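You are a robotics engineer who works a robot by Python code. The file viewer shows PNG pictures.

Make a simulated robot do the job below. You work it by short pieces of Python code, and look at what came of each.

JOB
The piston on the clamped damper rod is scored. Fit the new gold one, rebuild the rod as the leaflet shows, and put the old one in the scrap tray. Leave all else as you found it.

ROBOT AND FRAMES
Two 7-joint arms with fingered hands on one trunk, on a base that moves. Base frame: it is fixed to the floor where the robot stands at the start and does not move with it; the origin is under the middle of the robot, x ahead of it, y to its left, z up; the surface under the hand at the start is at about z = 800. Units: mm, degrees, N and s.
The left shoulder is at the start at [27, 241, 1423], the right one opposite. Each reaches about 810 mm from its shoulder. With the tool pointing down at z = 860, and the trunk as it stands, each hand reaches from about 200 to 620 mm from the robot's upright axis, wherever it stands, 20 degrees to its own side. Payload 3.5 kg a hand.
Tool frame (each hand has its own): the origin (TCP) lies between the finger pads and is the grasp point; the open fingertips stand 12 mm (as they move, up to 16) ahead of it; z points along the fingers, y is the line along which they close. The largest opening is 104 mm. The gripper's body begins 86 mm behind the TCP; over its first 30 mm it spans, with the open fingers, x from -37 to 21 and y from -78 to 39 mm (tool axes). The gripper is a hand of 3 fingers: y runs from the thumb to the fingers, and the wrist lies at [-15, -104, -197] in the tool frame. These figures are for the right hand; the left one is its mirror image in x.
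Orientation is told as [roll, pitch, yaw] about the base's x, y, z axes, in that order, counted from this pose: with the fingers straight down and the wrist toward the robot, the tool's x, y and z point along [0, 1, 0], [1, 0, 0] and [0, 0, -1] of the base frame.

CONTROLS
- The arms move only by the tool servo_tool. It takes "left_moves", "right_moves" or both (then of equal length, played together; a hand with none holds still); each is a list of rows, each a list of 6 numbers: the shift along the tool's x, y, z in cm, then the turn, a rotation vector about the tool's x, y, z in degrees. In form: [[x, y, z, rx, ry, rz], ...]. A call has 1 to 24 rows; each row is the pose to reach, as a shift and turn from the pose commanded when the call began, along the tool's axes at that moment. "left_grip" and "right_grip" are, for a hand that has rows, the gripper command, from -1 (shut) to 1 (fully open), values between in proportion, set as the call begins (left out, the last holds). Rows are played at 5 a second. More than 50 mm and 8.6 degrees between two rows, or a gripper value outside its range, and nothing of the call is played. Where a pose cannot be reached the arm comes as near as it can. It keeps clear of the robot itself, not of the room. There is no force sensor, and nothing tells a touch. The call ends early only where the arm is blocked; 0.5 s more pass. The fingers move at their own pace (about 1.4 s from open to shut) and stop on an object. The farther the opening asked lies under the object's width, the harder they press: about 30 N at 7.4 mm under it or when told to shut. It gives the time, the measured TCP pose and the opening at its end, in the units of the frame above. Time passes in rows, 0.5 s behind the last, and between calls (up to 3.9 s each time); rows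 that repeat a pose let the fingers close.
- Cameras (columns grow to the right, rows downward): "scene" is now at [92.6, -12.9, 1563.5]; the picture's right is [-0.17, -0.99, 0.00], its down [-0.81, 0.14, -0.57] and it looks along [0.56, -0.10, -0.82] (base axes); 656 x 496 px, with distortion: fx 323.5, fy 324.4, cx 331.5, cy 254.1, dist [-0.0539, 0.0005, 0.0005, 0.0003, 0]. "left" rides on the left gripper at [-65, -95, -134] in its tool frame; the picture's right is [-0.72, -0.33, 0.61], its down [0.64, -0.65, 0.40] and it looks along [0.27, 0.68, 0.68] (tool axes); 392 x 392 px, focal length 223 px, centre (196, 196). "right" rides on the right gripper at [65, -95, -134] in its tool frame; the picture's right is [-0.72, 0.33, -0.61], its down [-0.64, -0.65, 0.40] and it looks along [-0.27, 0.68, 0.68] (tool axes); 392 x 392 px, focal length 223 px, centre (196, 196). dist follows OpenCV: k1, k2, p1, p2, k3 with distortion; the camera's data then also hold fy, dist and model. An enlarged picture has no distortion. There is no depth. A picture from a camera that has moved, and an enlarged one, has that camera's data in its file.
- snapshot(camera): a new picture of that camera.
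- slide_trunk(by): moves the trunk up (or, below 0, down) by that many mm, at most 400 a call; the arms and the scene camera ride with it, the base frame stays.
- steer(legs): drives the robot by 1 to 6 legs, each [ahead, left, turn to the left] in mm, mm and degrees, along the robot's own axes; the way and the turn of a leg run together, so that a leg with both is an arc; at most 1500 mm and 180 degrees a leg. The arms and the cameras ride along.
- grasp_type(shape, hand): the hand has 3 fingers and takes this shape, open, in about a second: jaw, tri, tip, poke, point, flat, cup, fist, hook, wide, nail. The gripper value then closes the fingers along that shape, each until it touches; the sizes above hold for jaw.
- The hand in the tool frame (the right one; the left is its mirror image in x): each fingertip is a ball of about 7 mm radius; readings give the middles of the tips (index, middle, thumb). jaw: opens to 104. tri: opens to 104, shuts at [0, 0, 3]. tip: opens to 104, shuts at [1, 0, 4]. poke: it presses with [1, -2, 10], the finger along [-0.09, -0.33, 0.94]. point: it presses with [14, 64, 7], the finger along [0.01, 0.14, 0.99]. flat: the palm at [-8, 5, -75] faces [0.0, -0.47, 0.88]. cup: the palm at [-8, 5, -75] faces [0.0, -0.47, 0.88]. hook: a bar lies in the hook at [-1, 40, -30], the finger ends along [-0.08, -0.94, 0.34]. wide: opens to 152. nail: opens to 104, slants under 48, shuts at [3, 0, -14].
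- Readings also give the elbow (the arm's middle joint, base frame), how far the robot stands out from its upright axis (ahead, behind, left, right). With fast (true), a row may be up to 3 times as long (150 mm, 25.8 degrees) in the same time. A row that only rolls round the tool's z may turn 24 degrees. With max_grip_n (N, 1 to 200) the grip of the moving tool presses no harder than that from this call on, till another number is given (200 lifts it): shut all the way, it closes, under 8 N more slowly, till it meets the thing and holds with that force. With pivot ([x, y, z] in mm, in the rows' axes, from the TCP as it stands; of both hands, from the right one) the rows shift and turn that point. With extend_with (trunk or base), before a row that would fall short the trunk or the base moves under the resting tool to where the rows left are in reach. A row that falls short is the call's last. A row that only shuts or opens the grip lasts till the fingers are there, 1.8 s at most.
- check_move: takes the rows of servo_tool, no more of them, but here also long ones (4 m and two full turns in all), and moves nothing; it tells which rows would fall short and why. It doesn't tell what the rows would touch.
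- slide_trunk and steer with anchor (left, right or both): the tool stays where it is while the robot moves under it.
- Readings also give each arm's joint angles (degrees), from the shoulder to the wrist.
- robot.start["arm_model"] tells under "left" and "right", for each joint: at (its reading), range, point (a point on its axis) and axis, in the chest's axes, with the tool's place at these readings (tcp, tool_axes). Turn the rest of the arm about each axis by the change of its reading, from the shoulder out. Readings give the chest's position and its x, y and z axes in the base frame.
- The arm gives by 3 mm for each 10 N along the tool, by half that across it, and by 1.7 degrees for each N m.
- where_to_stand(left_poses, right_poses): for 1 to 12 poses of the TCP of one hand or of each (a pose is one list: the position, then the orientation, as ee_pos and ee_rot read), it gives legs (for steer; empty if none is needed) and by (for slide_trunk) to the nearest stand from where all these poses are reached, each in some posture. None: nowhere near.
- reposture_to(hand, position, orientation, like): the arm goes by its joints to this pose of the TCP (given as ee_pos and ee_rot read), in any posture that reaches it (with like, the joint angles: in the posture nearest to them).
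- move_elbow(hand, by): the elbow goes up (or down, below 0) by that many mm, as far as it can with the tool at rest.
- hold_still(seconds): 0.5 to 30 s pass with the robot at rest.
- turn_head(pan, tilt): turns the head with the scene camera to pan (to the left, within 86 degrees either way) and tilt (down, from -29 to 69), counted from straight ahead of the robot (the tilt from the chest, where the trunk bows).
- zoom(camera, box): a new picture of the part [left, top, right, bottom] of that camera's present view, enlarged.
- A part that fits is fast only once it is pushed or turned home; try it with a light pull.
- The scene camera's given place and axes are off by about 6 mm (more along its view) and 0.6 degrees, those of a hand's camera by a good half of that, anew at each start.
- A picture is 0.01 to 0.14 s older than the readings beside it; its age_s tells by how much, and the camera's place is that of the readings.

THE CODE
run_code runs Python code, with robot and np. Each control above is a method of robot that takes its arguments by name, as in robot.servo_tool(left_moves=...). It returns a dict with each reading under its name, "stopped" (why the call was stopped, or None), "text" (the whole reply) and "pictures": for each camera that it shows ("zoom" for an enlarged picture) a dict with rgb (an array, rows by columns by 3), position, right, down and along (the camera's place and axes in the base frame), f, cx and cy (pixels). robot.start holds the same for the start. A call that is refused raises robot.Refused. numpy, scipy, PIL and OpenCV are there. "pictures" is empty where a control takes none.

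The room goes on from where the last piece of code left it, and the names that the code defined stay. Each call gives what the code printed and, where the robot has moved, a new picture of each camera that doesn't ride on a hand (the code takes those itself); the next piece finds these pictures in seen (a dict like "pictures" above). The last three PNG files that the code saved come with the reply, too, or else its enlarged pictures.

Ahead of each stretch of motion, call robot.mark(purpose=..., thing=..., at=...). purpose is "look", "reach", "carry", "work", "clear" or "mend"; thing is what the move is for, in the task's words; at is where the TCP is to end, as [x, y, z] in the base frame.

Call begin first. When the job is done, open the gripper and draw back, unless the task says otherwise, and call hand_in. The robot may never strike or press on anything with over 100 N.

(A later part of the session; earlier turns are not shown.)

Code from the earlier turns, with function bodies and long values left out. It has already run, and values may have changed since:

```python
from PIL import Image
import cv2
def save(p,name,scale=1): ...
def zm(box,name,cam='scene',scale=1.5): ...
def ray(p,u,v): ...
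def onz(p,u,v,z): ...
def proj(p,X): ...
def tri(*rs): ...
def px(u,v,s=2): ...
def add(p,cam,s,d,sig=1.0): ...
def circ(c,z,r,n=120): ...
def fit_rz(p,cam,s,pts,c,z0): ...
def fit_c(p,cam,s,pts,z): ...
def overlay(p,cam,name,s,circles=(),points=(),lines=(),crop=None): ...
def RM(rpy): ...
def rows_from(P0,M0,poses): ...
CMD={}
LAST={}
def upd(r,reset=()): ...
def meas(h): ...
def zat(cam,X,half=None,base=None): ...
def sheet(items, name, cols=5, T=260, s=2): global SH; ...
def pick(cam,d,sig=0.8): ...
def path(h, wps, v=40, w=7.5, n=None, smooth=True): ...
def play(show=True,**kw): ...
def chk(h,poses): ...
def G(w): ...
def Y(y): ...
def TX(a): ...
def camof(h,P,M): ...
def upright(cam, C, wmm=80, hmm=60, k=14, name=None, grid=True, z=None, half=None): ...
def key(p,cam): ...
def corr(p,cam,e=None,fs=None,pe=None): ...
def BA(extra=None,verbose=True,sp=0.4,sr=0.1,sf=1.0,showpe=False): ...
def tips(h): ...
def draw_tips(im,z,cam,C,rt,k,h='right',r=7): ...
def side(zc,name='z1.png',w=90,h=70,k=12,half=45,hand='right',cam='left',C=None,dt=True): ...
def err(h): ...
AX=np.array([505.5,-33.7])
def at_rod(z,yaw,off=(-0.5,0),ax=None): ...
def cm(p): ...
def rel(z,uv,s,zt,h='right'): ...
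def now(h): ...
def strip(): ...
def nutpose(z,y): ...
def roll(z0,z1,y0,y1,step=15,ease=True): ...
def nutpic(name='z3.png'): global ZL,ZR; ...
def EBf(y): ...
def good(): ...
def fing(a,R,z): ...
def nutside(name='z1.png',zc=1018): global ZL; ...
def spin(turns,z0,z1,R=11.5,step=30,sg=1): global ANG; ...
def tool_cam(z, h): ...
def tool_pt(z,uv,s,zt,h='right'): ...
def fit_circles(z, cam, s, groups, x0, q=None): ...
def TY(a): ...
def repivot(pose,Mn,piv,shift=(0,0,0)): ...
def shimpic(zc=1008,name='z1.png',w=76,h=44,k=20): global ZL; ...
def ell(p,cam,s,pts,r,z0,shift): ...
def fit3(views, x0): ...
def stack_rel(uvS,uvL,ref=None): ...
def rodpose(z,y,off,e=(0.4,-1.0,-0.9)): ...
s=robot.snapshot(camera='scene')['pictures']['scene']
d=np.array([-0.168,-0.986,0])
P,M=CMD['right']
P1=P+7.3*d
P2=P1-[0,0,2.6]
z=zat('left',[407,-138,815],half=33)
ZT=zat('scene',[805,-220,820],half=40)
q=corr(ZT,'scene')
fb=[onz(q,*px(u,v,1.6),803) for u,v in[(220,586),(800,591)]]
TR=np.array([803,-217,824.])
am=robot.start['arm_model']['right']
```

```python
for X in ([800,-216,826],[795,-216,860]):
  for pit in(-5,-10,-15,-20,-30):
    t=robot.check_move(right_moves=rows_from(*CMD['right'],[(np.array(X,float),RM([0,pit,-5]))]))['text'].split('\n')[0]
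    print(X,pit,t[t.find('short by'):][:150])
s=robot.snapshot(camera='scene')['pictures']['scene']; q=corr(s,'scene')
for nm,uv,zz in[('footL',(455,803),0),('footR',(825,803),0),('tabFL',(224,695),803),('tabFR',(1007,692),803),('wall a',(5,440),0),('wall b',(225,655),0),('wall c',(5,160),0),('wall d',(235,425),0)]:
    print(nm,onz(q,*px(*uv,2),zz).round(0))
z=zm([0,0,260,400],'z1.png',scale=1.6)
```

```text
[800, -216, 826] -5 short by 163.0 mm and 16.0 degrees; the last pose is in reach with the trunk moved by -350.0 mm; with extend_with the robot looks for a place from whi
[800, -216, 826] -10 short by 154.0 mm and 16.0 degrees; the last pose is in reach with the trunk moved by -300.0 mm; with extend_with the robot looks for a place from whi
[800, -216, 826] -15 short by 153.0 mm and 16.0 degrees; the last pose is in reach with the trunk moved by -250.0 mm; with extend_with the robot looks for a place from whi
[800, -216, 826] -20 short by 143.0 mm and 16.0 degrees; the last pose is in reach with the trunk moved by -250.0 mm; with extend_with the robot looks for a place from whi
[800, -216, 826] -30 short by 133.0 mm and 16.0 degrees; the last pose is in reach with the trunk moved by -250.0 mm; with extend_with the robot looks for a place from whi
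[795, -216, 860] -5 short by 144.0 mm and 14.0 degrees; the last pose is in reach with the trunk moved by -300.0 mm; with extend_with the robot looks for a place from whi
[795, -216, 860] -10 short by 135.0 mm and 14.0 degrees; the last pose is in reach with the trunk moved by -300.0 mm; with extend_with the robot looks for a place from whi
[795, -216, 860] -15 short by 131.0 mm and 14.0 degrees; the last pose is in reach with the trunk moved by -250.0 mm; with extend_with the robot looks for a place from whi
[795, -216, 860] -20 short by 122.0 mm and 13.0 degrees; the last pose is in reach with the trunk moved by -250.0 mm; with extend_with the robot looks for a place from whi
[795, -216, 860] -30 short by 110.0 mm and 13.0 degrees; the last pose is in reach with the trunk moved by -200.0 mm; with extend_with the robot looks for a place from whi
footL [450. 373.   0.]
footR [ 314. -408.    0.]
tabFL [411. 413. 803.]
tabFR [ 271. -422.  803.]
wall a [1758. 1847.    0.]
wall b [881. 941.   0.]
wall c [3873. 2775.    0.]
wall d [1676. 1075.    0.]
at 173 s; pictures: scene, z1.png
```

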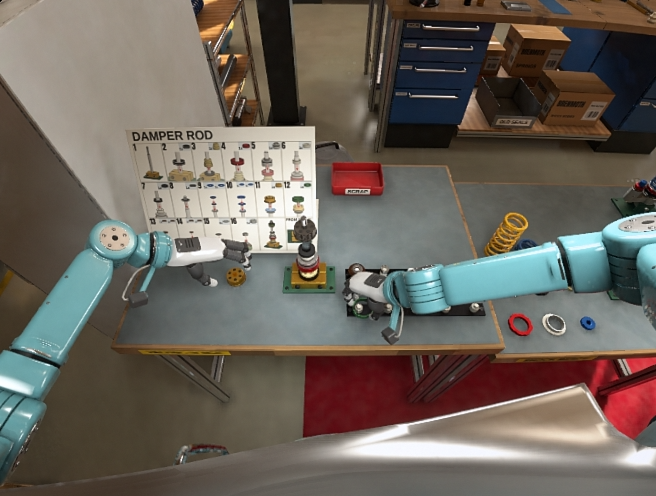

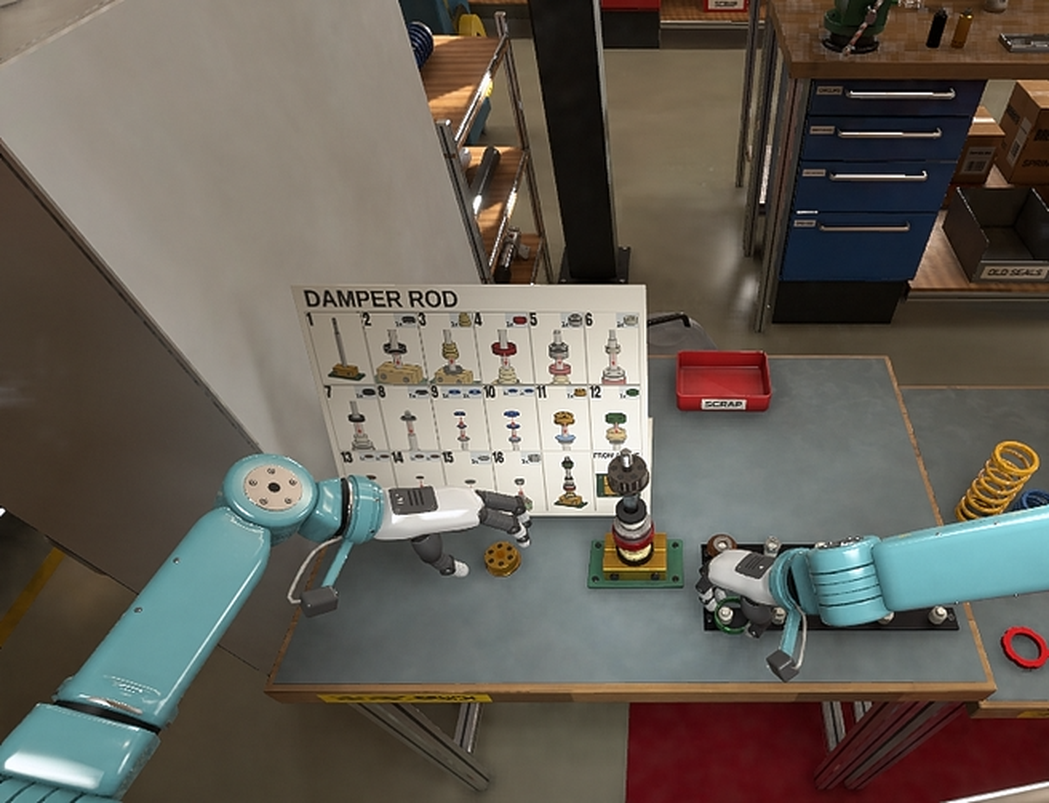

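```python
P,M=CMD['right']
robot.mark(purpose='clear',thing='green band',at=(P+[0,0,30]).round(0).tolist())
r=play(right=[(P,M),(P,M)],right_grip=G(58),show=False)
tgt=rodpose(998.6,21,(-0.3,0.2))
robot.mark(purpose='reach',thing='old scored piston',at=tgt[0].round(0).tolist())
ps=path('right',[(P+[0,0,35],M),([422,-118,975],Y(30)),([468,-68,1052],Y(24)),(tgt[0]+[-2,-2,50],Y(21)),(tgt[0]+[0,0,25],Y(21)),tgt],v=42)
print(len(ps)); print(np.array([p for p,_ in ps]).round(0))
r=play(right=ps)
side(995,'z1.png',w=90,h=70,k=12)
z=zat('right',[*AX,995],half=60); overlay(z,'right','z2.png',2.2,circles=[(AX,1000.9,20.5)])
z=zat('scene',[405,-137,815],half=28); save(z,'z3.png',1.2); ZBAND=z
```

```text
12
[[ 405. -137.  830.]
 [ 405. -137.  852.]
 [ 407. -136.  887.]
 [ 411. -130.  926.]
 [ 419. -122.  962.]
 [ 429. -110.  997.]
 [ 445.  -92. 1033.]
 [ 466.  -70. 1052.]
 [ 497.  -40. 1051.]
 [ 505.  -33. 1029.]
 [ 505.  -32. 1007.]
 [ 505.  -32. 1000.]]
right pos [504.5, -33.6, 996.0] rot [-0.2, 0.1, 21.2] err [-0.31 -1.11 -3.5 ] w 57.0 tips [[7.7, 35.7, 4.0], [-8.1, 35.7, 4.1], [0.3, -36.5, 2.2]] J [83.3, 24.3, -101.5, 98.2, 43.3, -58.3, 69.1] elbow [319.8, -340.4, 1268.1] chest [19.2, 0.5, 1322.2]
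at 177 s; pictures: scene, z1.png, z2.png, z3.png
```

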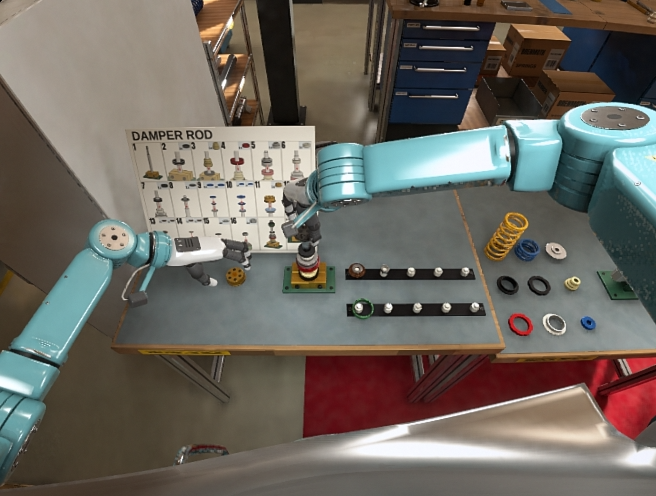

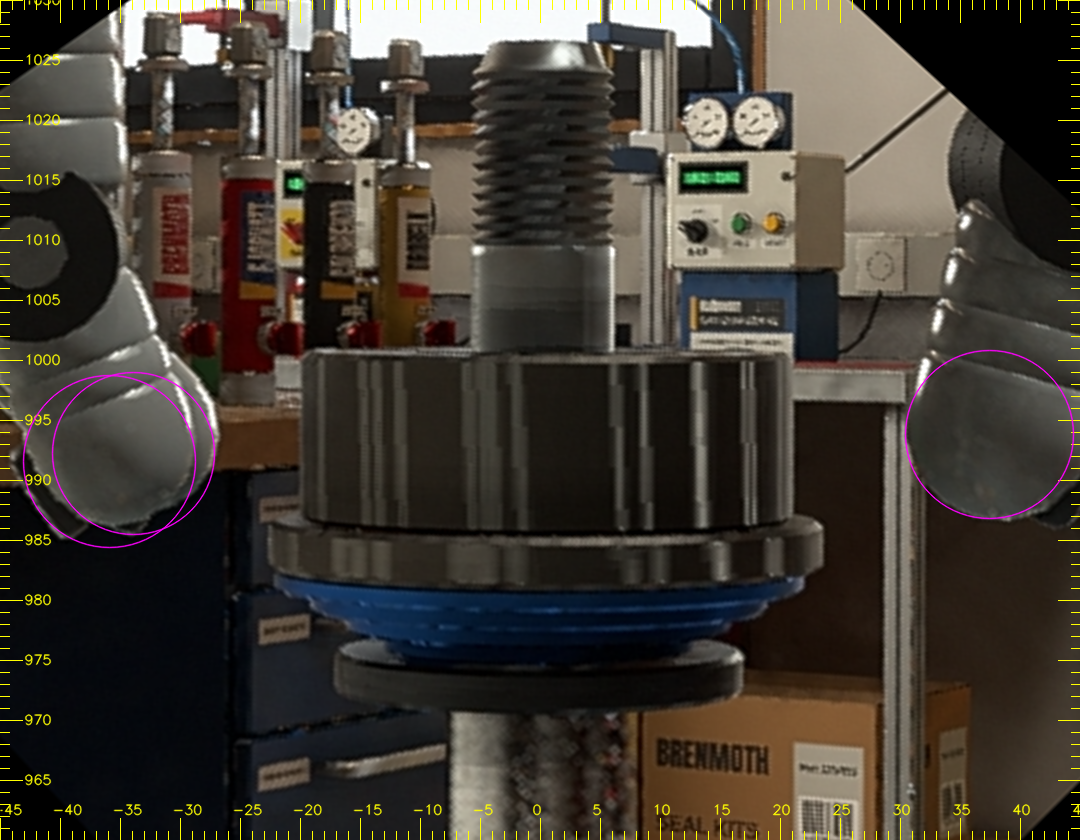

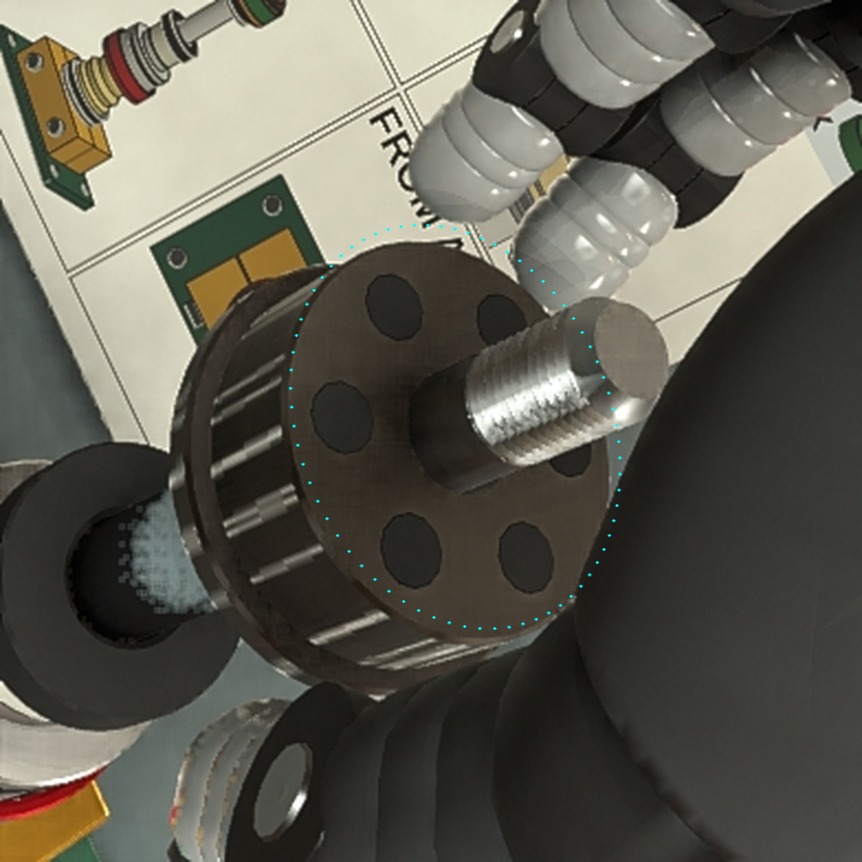

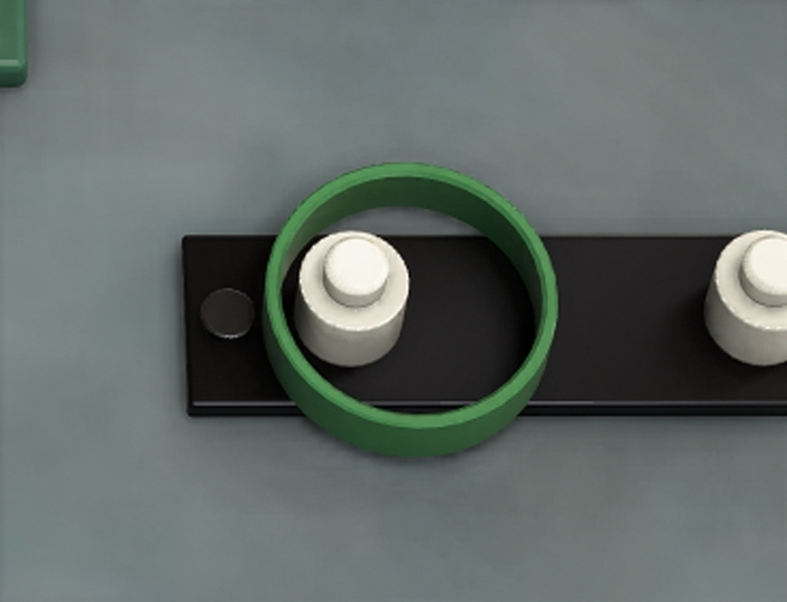

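```python
OLD_SIDE=side(995,None,w=90,h=70,k=12,dt=False)
P,M=CMD['right']; P1=P+M@[0,1.0,0]+[0,0,2.0]
robot.mark(purpose='reach',thing='old scored piston',at=P1.round(0).tolist())
r=play(right=[(P1,M)]*4,right_grip=-1,max_grip_n=7)
side(995,'z1.png',w=90,h=70,k=12)
z=zat('right',[*AX,995],half=60); overlay(z,'right','z2.png',2.2,circles=[(AX,1000.9,20.5)]); ZOLD=z
```

```text
right pos [506.1, -33.6, 999.4] rot [-0.1, 0.1, 21.2] err [ 0.36 -1.47 -2.1 ] w 32.2 tips [[9.2, 23.8, 4.8], [-8.1, 24.1, 4.6], [0.5, -26.7, 4.3]] J [83.5, 24.3, -101.3, 98.0, 43.7, -58.3, 68.8] elbow [321.1, -337.7, 1267.2] chest [19.3, 0.7, 1322.2]
at 179 s; pictures: scene, z1.png, z2.png
```

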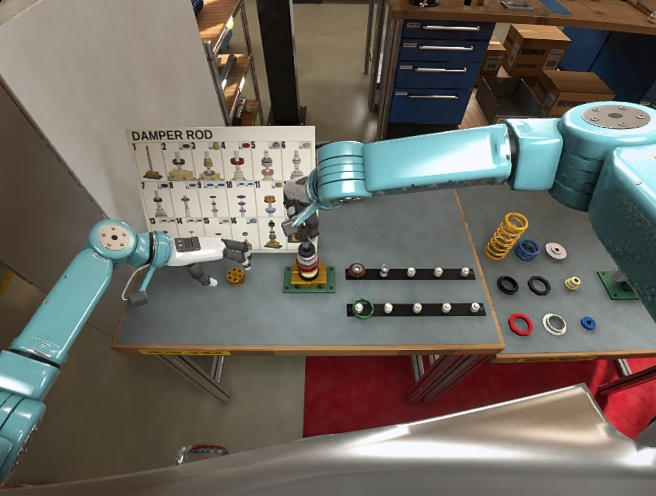

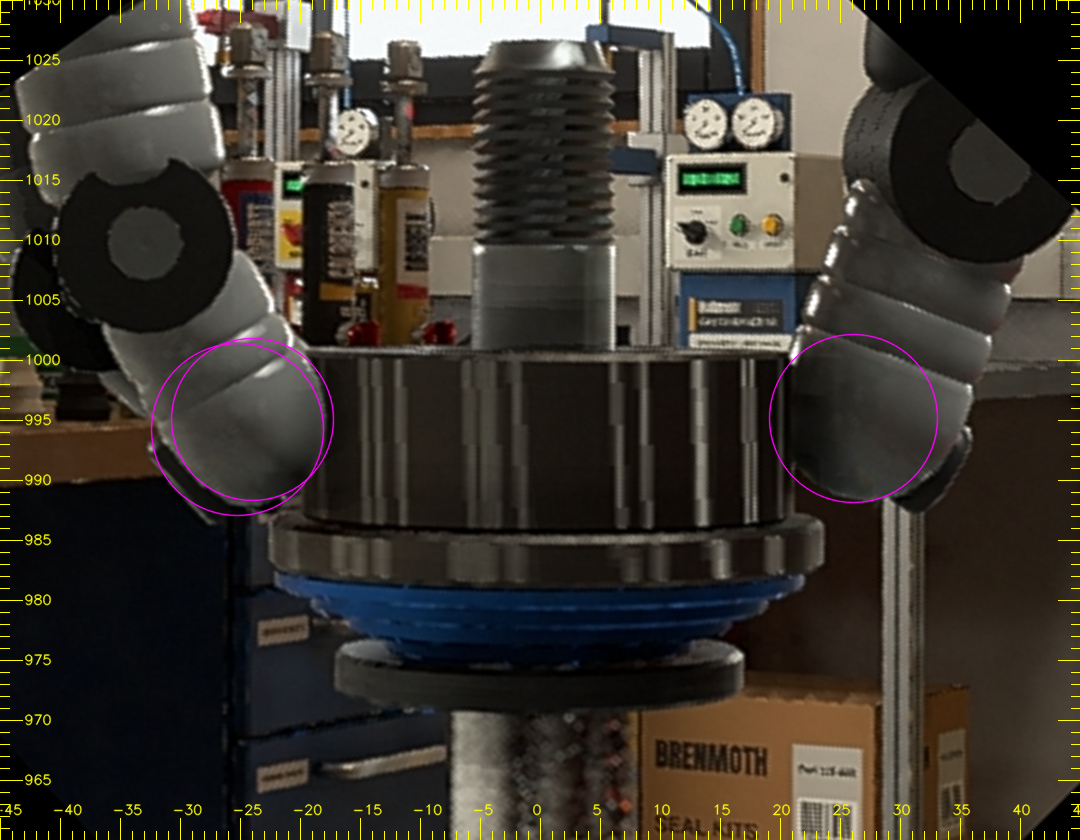

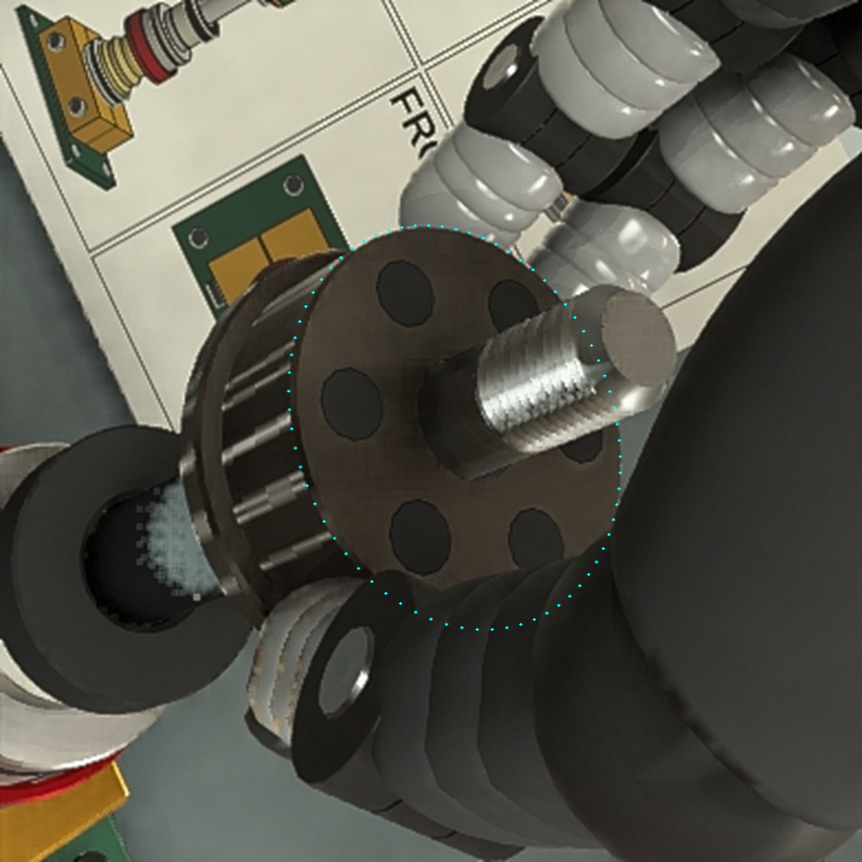

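```python
P,M=CMD['right']; OLD_PICK=(P.copy(),M.copy())
robot.mark(purpose='carry',thing='old scored piston',at=(P+[0,0,58]).round(0).tolist())
r=play(right=[(P+[0,0,d],M) for d in(3,9,18,28,38,48,55,58)])
side(1015,'z1.png',w=90,h=100,k=9,half=55)
z=zat('right',now('right')[0],half=60); save(z,'z2.png',2)
```

```text
right pos [505.5, -33.8, 1059.3] rot [-0.1, 0.1, 21.2] err [-0.24 -1.67 -0.2 ] w 33.8 tips [[8.0, 24.6, 4.3], [-9.0, 23.5, 4.6], [0.2, -25.8, 3.5]] J [89.6, 25.7, -98.1, 102.0, 51.0, -62.9, 66.4] elbow [322.8, -344.0, 1301.0] chest [19.4, 0.6, 1322.5]
at 181 s; pictures: scene, z1.png, z2.png
```

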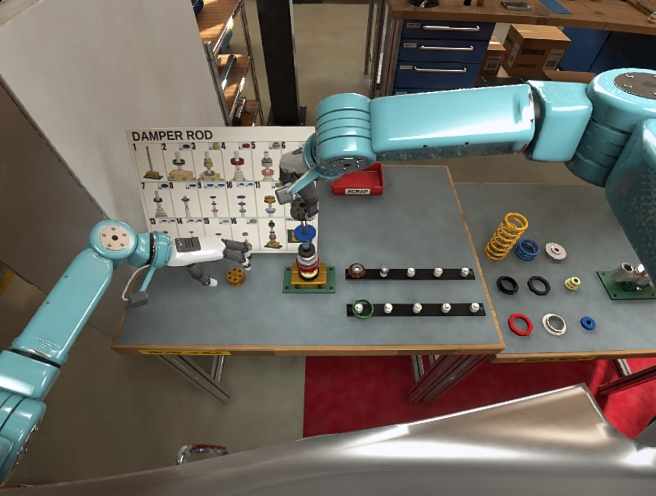

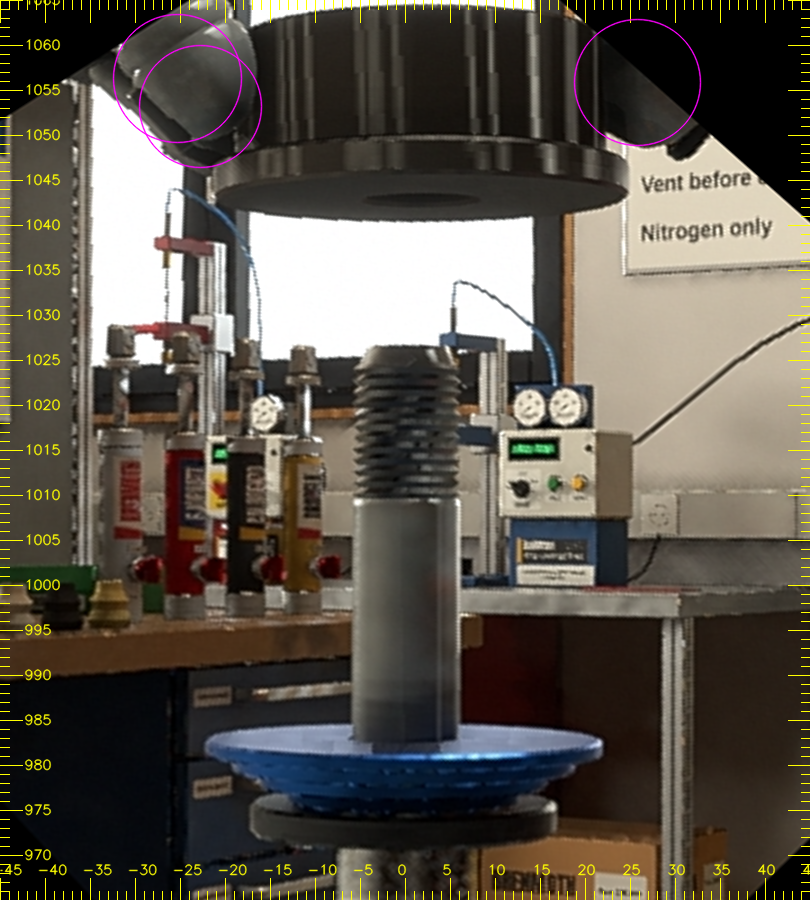

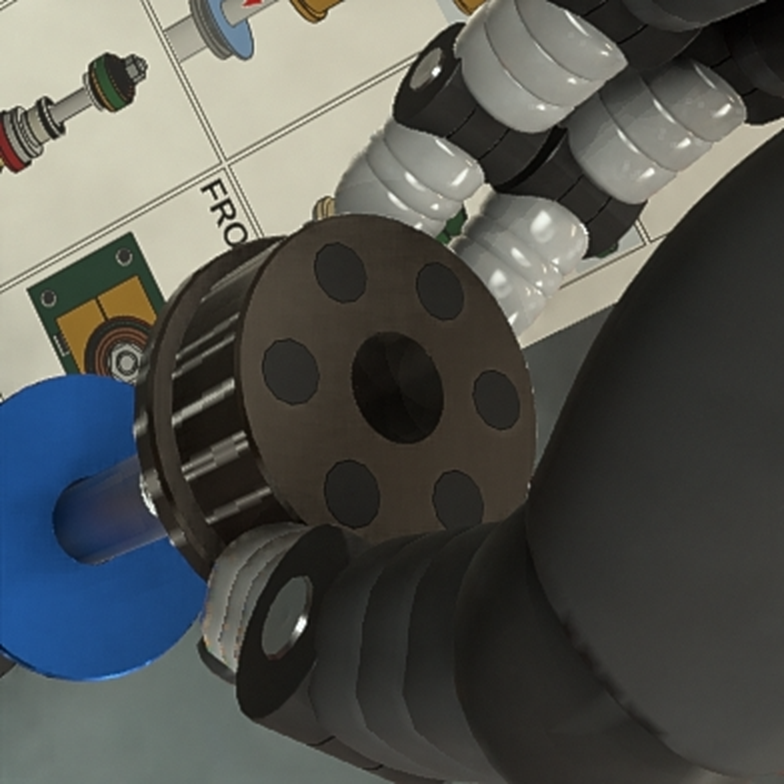

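```python
MT=RM([0,-14,0])
wp=[([545,-130,1095],RM([0,-4,12])),([700,-212,1140],MT)]
ps=path('right',wp,v=38); chk('right',ps[:24])
robot.mark(purpose='carry',thing='old scored piston',at=[802,-216,828])
r=play(right=ps)
r=robot.slide_trunk(by=-265,anchor='left'); upd(r,('right',)); print(r['text'])
```

```text
every row is in reach
right fingertips at the last pose, as now bent (base frame): [[725.0, -205.0, 1140.0], [724.0, -222.0, 1140.0], [676.0, -213.0, 1129.0]]
right pos [701.3, -213.7, 1139.9] rot [0.1, -14.1, 0.0] err [ 1.3 -1.7 -0.1] w 34.0 tips [[8.0, 24.6, 4.3], [-9.0, 23.5, 4.6], [0.2, -25.8, 3.5]] J [93.7, 31.2, -94.3, 68.2, 53.5, -48.9, 52.9] elbow [311.3, -372.0, 1324.0] chest [18.8, 0.6, 1322.2]
clock: 187.8
left_ee_pos: [489.4, 131.8, 904.4]
left_ee_rot: [0.2, -15.1, -75.1]
left_gripper_width: 65.5
left_shape: jaw
left_fingertips: [[-5.7, 39.4, 5.4], [10.7, 38.5, 4.3], [-0.3, -39.9, 2.3]]
left_joint angles: [57.3, 38.8, -21.1, 118.0, 87.6, -83.8, -20.8]
left_elbow: [296.7, 421.7, 886.9]
right_ee_pos: [699.8, -213.4, 873.2]
right_ee_rot: [0.1, -13.8, -0.1]
right_gripper_width: 34.0
right_shape: tri
right_fingertips: [[8.0, 24.6, 4.3], [-9.0, 23.5, 4.6], [0.2, -25.8, 3.5]]
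right_joint angles: [76.3, 35.3, -48.5, 95.3, 31.1, -76.0, 43.1]
right_elbow: [351.5, -399.4, 940.0]
trunk travel left (down, up): [-152.0, 602.0]
robot x, y, heading: [2.6, -3.0, 0.1]
stands out: [752.0, 240.0, 497.0, 475.0]
chest position: [100.4, 0.1, 1058.1]
chest axes: [[0.9613, 0.0, -0.2755], [0.0, 1.0, 0.0], [0.2755, 0.0, 0.9613]]
head pan, tilt: [-9.9, 55.3]
at 188 s; pictures: scene
```

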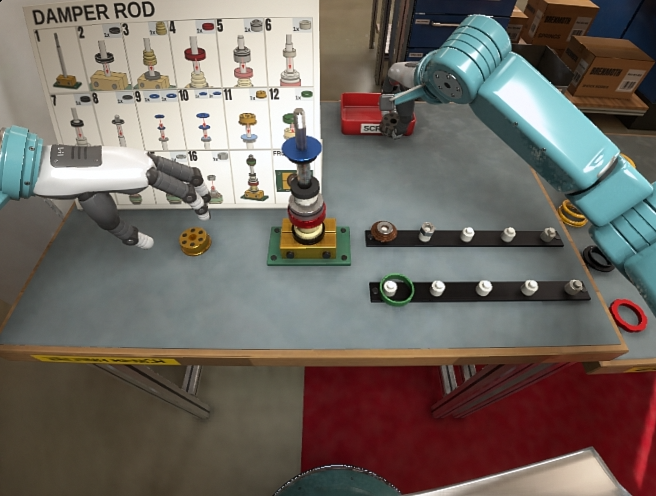

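```python
z=zat('right',[817,-219,825],half=130); 
rim=[(777,-137),(752,-285),(860,-303),(886,-155)]
overlay(z,'right','z1.png',2.4,lines=[([*rim[i],835],[*rim[(i+1)%4],835]) for i in range(4)],points=[[817,-219,805]]); ZTR=z
z=zat('scene',[805,-220,825],half=60); overlay(z,'scene','z2.png',1.6,lines=[([*rim[i],835],[*rim[(i+1)%4],835]) for i in range(4)],points=[[817,-219,805]])
for x,pit,yaw in[(822,-14,0),(818,-14,0),(812,-14,0),(822,-18,0),(816,-18,10),(822,-22,0)]:
    M=RM([0,pit,yaw]); t=robot.check_move(right_moves=rows_from(*CMD['right'],[(np.array([x-8,-217,872.]),M),(np.array([x,-217,830.]),M)]))['text'].split('\n')[0]
    print(x,pit,yaw,t[:200])
```

```text
822 -14 0 every row is in reach
818 -14 0 every row is in reach
812 -14 0 every row is in reach
822 -18 0 every row is in reach
816 -18 10 every row is in reach
822 -22 0 every row is in reach
at 188 s; pictures: scene, z1.png, z2.png
```

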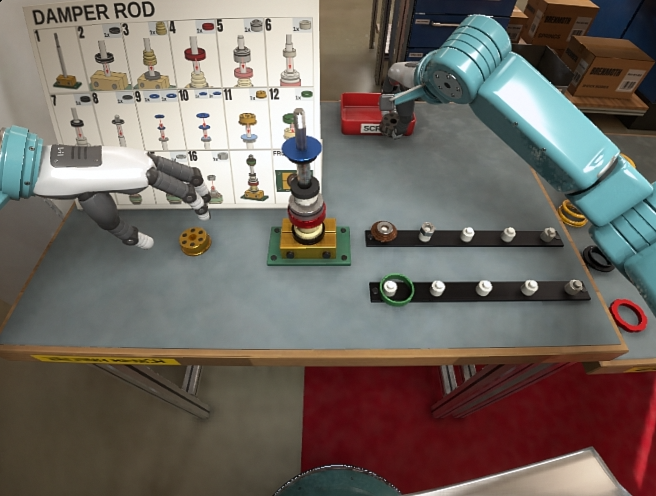

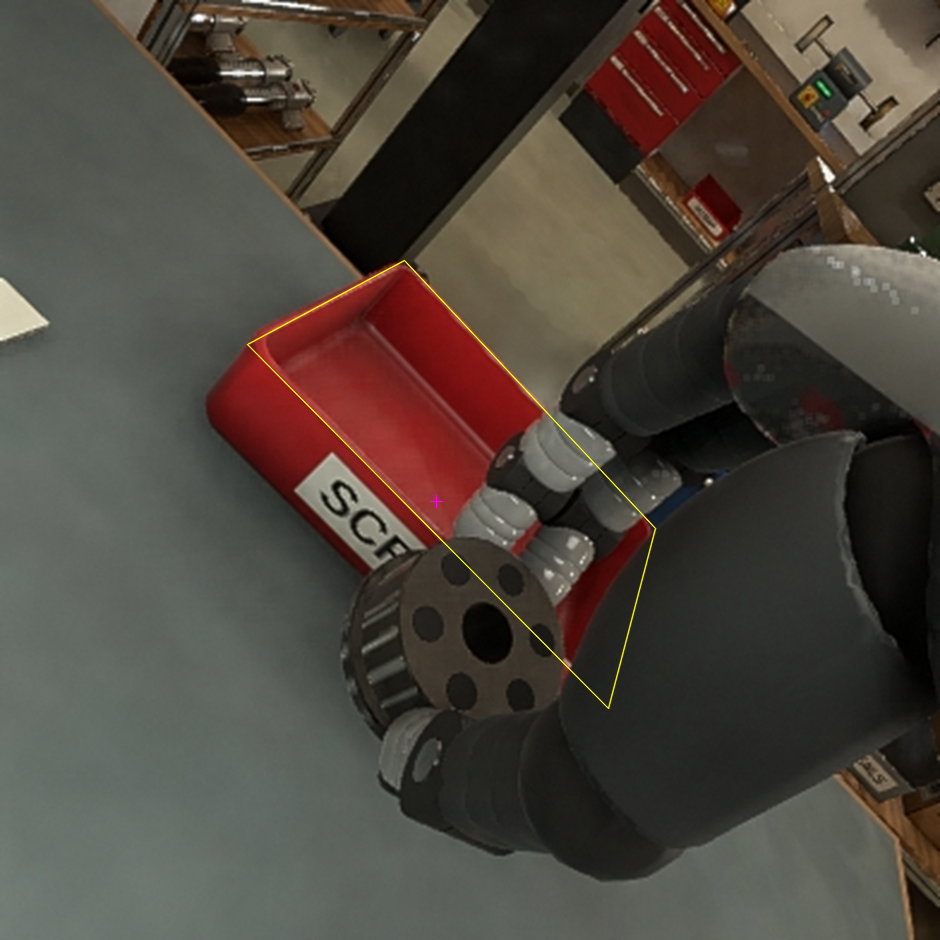

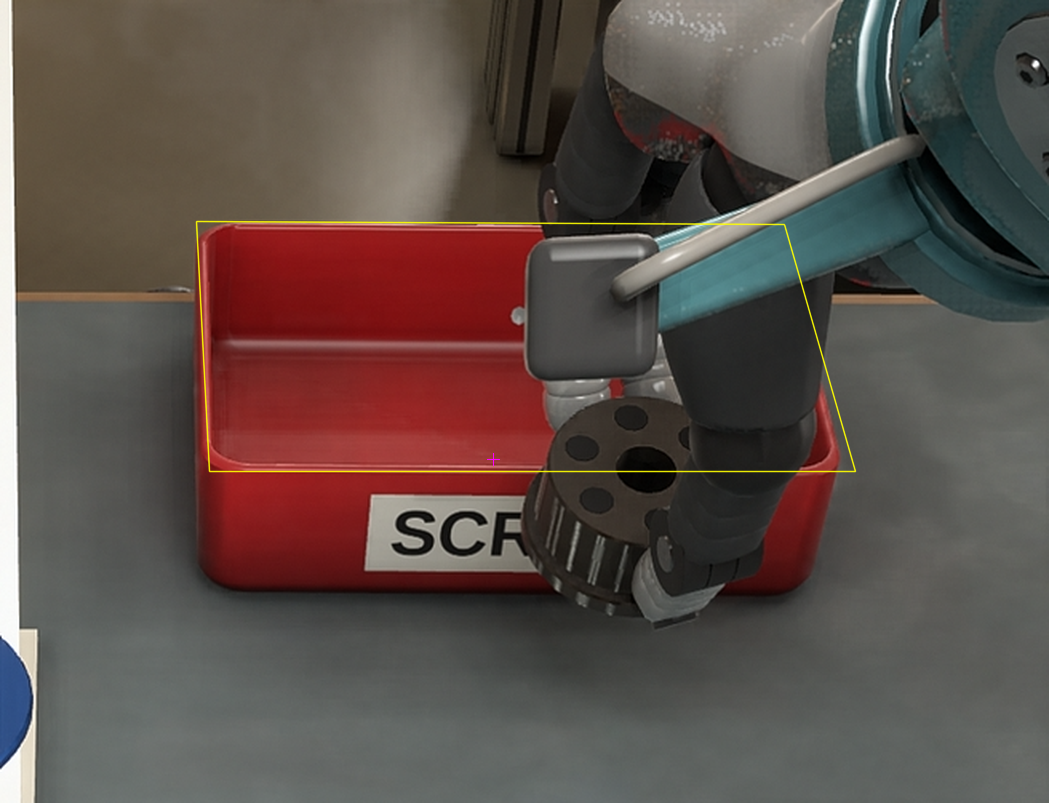

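```python
for pit in(-8,-10,-12,-14):
    M=RM([0,pit,0]); ps=path('right',[([780,-217,876],M),([817,-218,862],M),([821,-218,827.5],M)],v=30)
    t=robot.check_move(right_moves=rows_from(*CMD['right'],ps))['text']; print(pit,t[:100])
    if t.startswith('every'): break
print(np.array([p for p,_ in ps]).round(0))
robot.mark(purpose='carry',thing='old scored piston',at=[821,-218,828])
r=play(right=ps)
z=zat('right',now('right')[0],half=90); save(z,'z1.png',2.2)
z=zat('scene',[805,-220,825],half=50); save(z,'z2.png',1.6)
```

```text
-8 every row is in reach
right fingertips at the last pose, as now bent (base frame): [[846.0, -209.0, 
[[ 709. -214.  874.]
 [ 735. -215.  875.]
 [ 763. -216.  876.]
 [ 792. -217.  874.]
 [ 817. -218.  862.]
 [ 821. -218.  839.]
 [ 821. -218.  828.]]
right pos [820.6, -217.0, 827.9] rot [0.1, -8.2, -0.2] err [-0.4  1.   0.4] w 33.7 tips [[7.7, 22.9, 4.1], [-9.0, 23.5, 4.6], [0.2, -25.8, 3.5]] J [91.0, 11.4, -48.6, 33.6, 37.4, -53.2, 17.7] elbow [410.8, -278.8, 992.0] chest [100.4, 0.1, 1058.1]
at 190 s; pictures: scene, z1.png, z2.png
```

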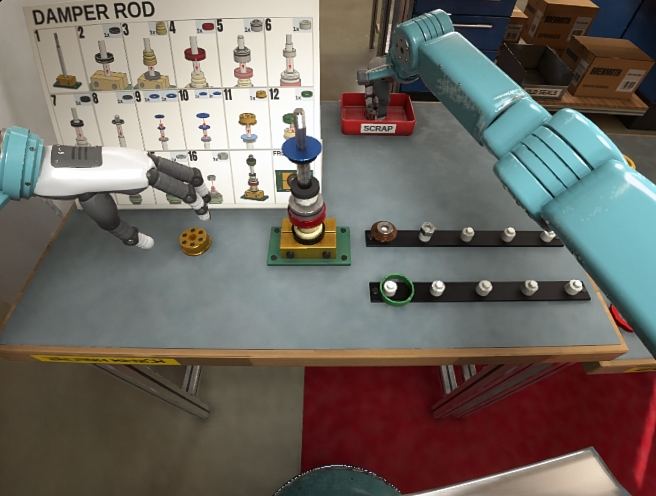

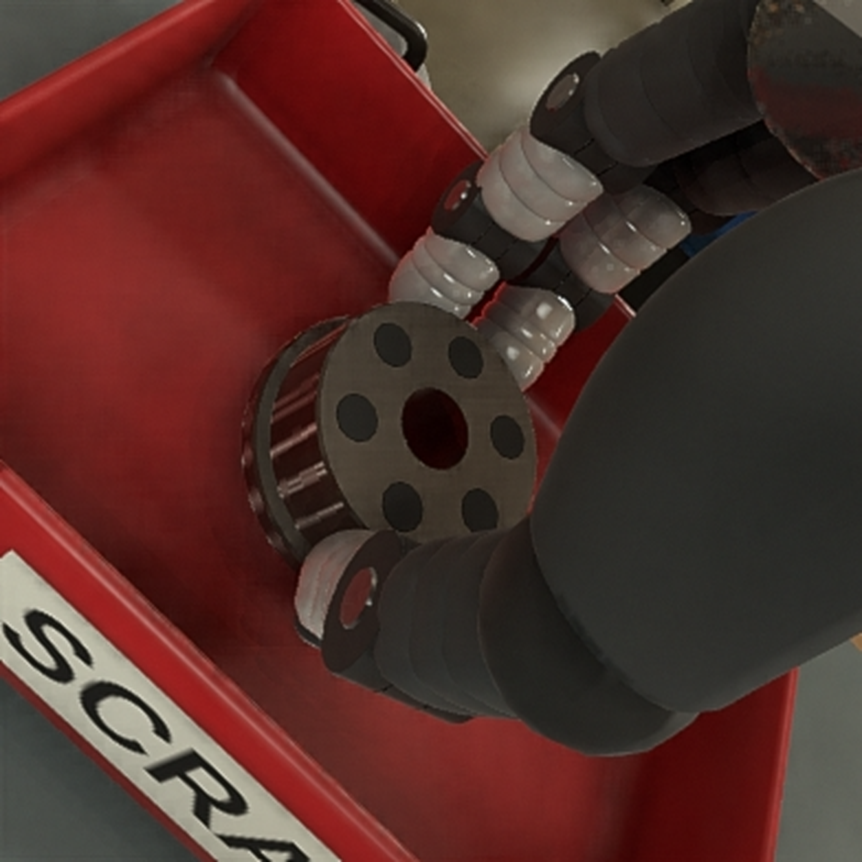

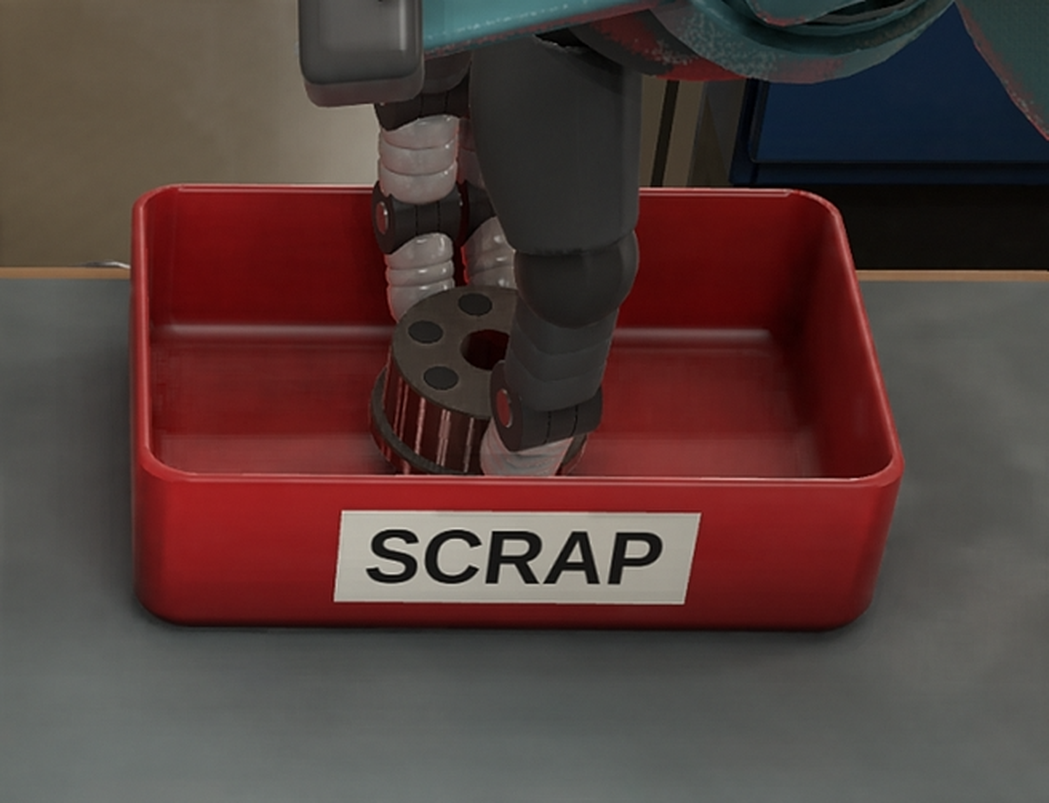

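```python
P,M=CMD['right']; P1=P-[0,0,2]
robot.mark(purpose='clear',thing='old scored piston',at=[610,-210,905])
r=play(right=[(P1,M)],show=False)
r=play(right=[(P1,M)]*2,right_grip=G(48),show=False)
ps=path('right',[(P1+[-3,0,38],M),([775,-217,885],RM([0,-7,2])),([610,-210,905],Y(20))],v=42)
r=play(right=ps)
z=zat('scene',[805,-220,825],half=50); save(z,'z2.png',1.3)
ZG1=zat('scene',[541,141,815],half=28); overlay(ZG1,'scene','z1.png',1.6,circles=[((541,141),822,20.5)])
ZG2=zat('left',[541,141,815],half=40); overlay(ZG2,'left','z3.png',2.4,circles=[((541,141),822,20.5)])
```

```text
right pos [609.4, -211.1, 905.9] rot [-0.4, 0.1, 20.2] err [-0.6 -1.1  0.9] w 47.6 tips [[9.3, 31.0, 4.9], [-9.1, 31.5, 4.0], [0.6, -32.4, 3.1]] J [79.1, 41.8, -42.6, 104.3, 57.7, -88.6, 24.9] elbow [341.2, -427.6, 963.6] chest [100.4, 0.1, 1058.0]
at 194 s; pictures: scene, z2.png, z1.png, z3.png
```

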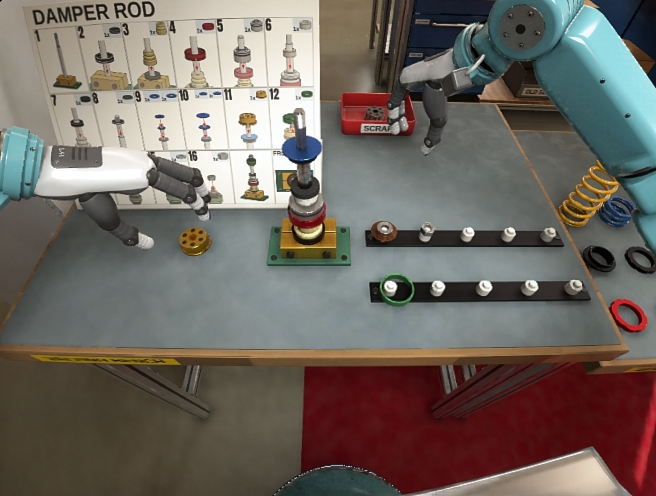

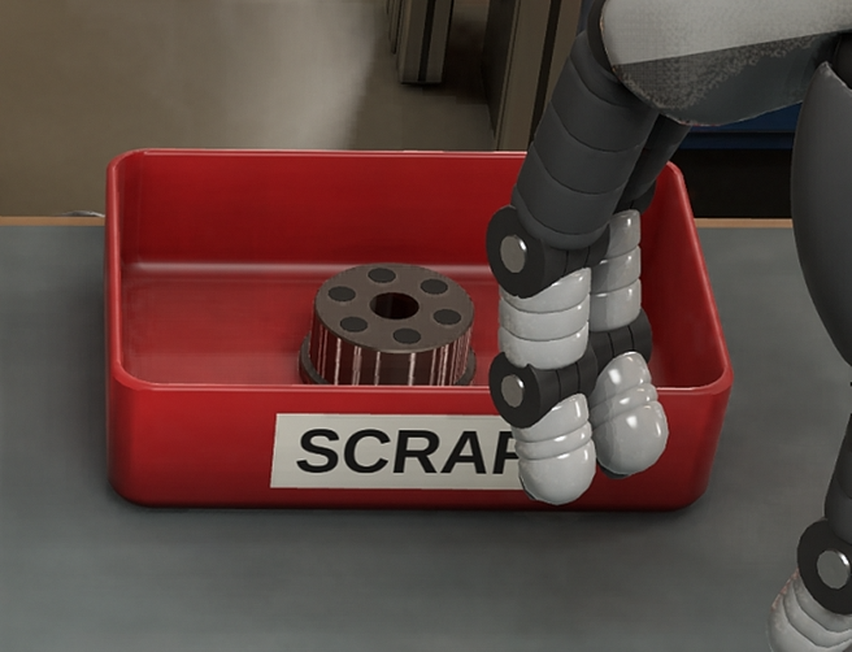

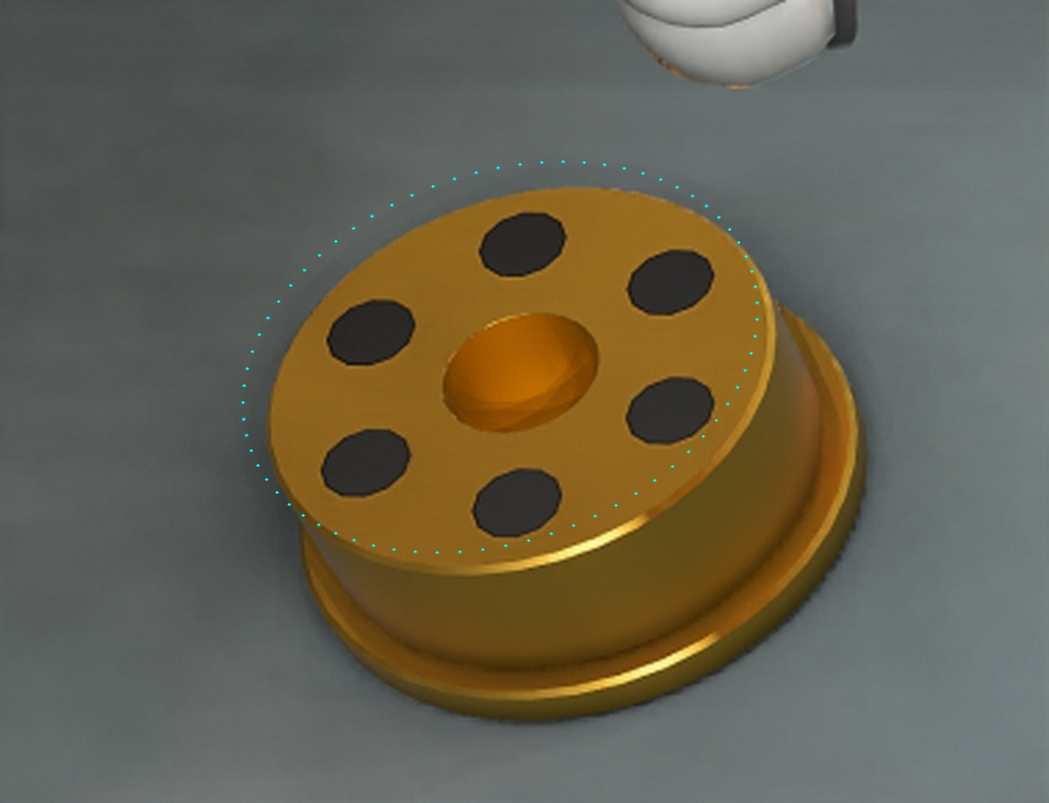

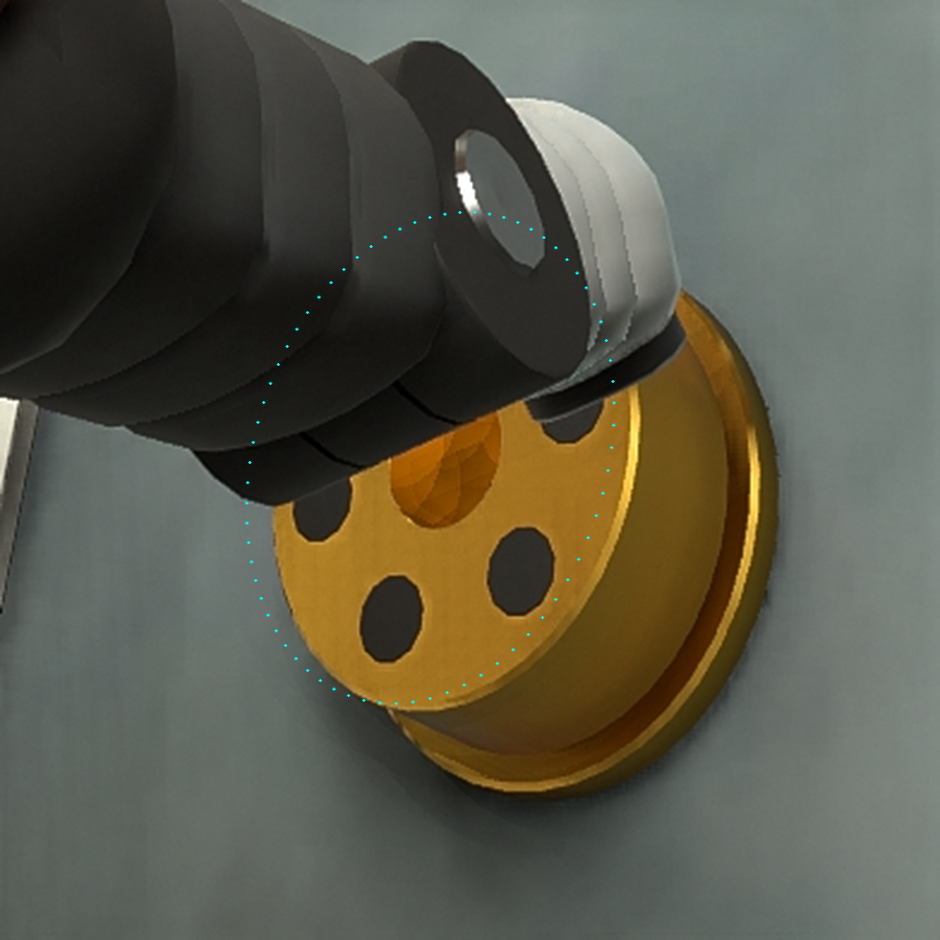

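```python
X,res=tri(ray(corr(ZG1,'scene'),*px(521,372,1.6)),ray(corr(ZG2,'left'),*px(450,458,2.4))); print(X,res)
z=zm([190,85,320,182],'z1.png',scale=1.8)
z=zm([215,145,325,228],'z2.png',scale=1.6)
z=zat('scene',[*AX,1000],half=45); overlay(z,'scene','z3.png',1.6,circles=[(AX,1027.1,4.3),(AX,982.3,22)])
```

```text
[541.41 140.75 818.12] [0.39960418096249395, 0.3996041809622338]
at 194 s; pictures: z1.png, z2.png, z3.png
```

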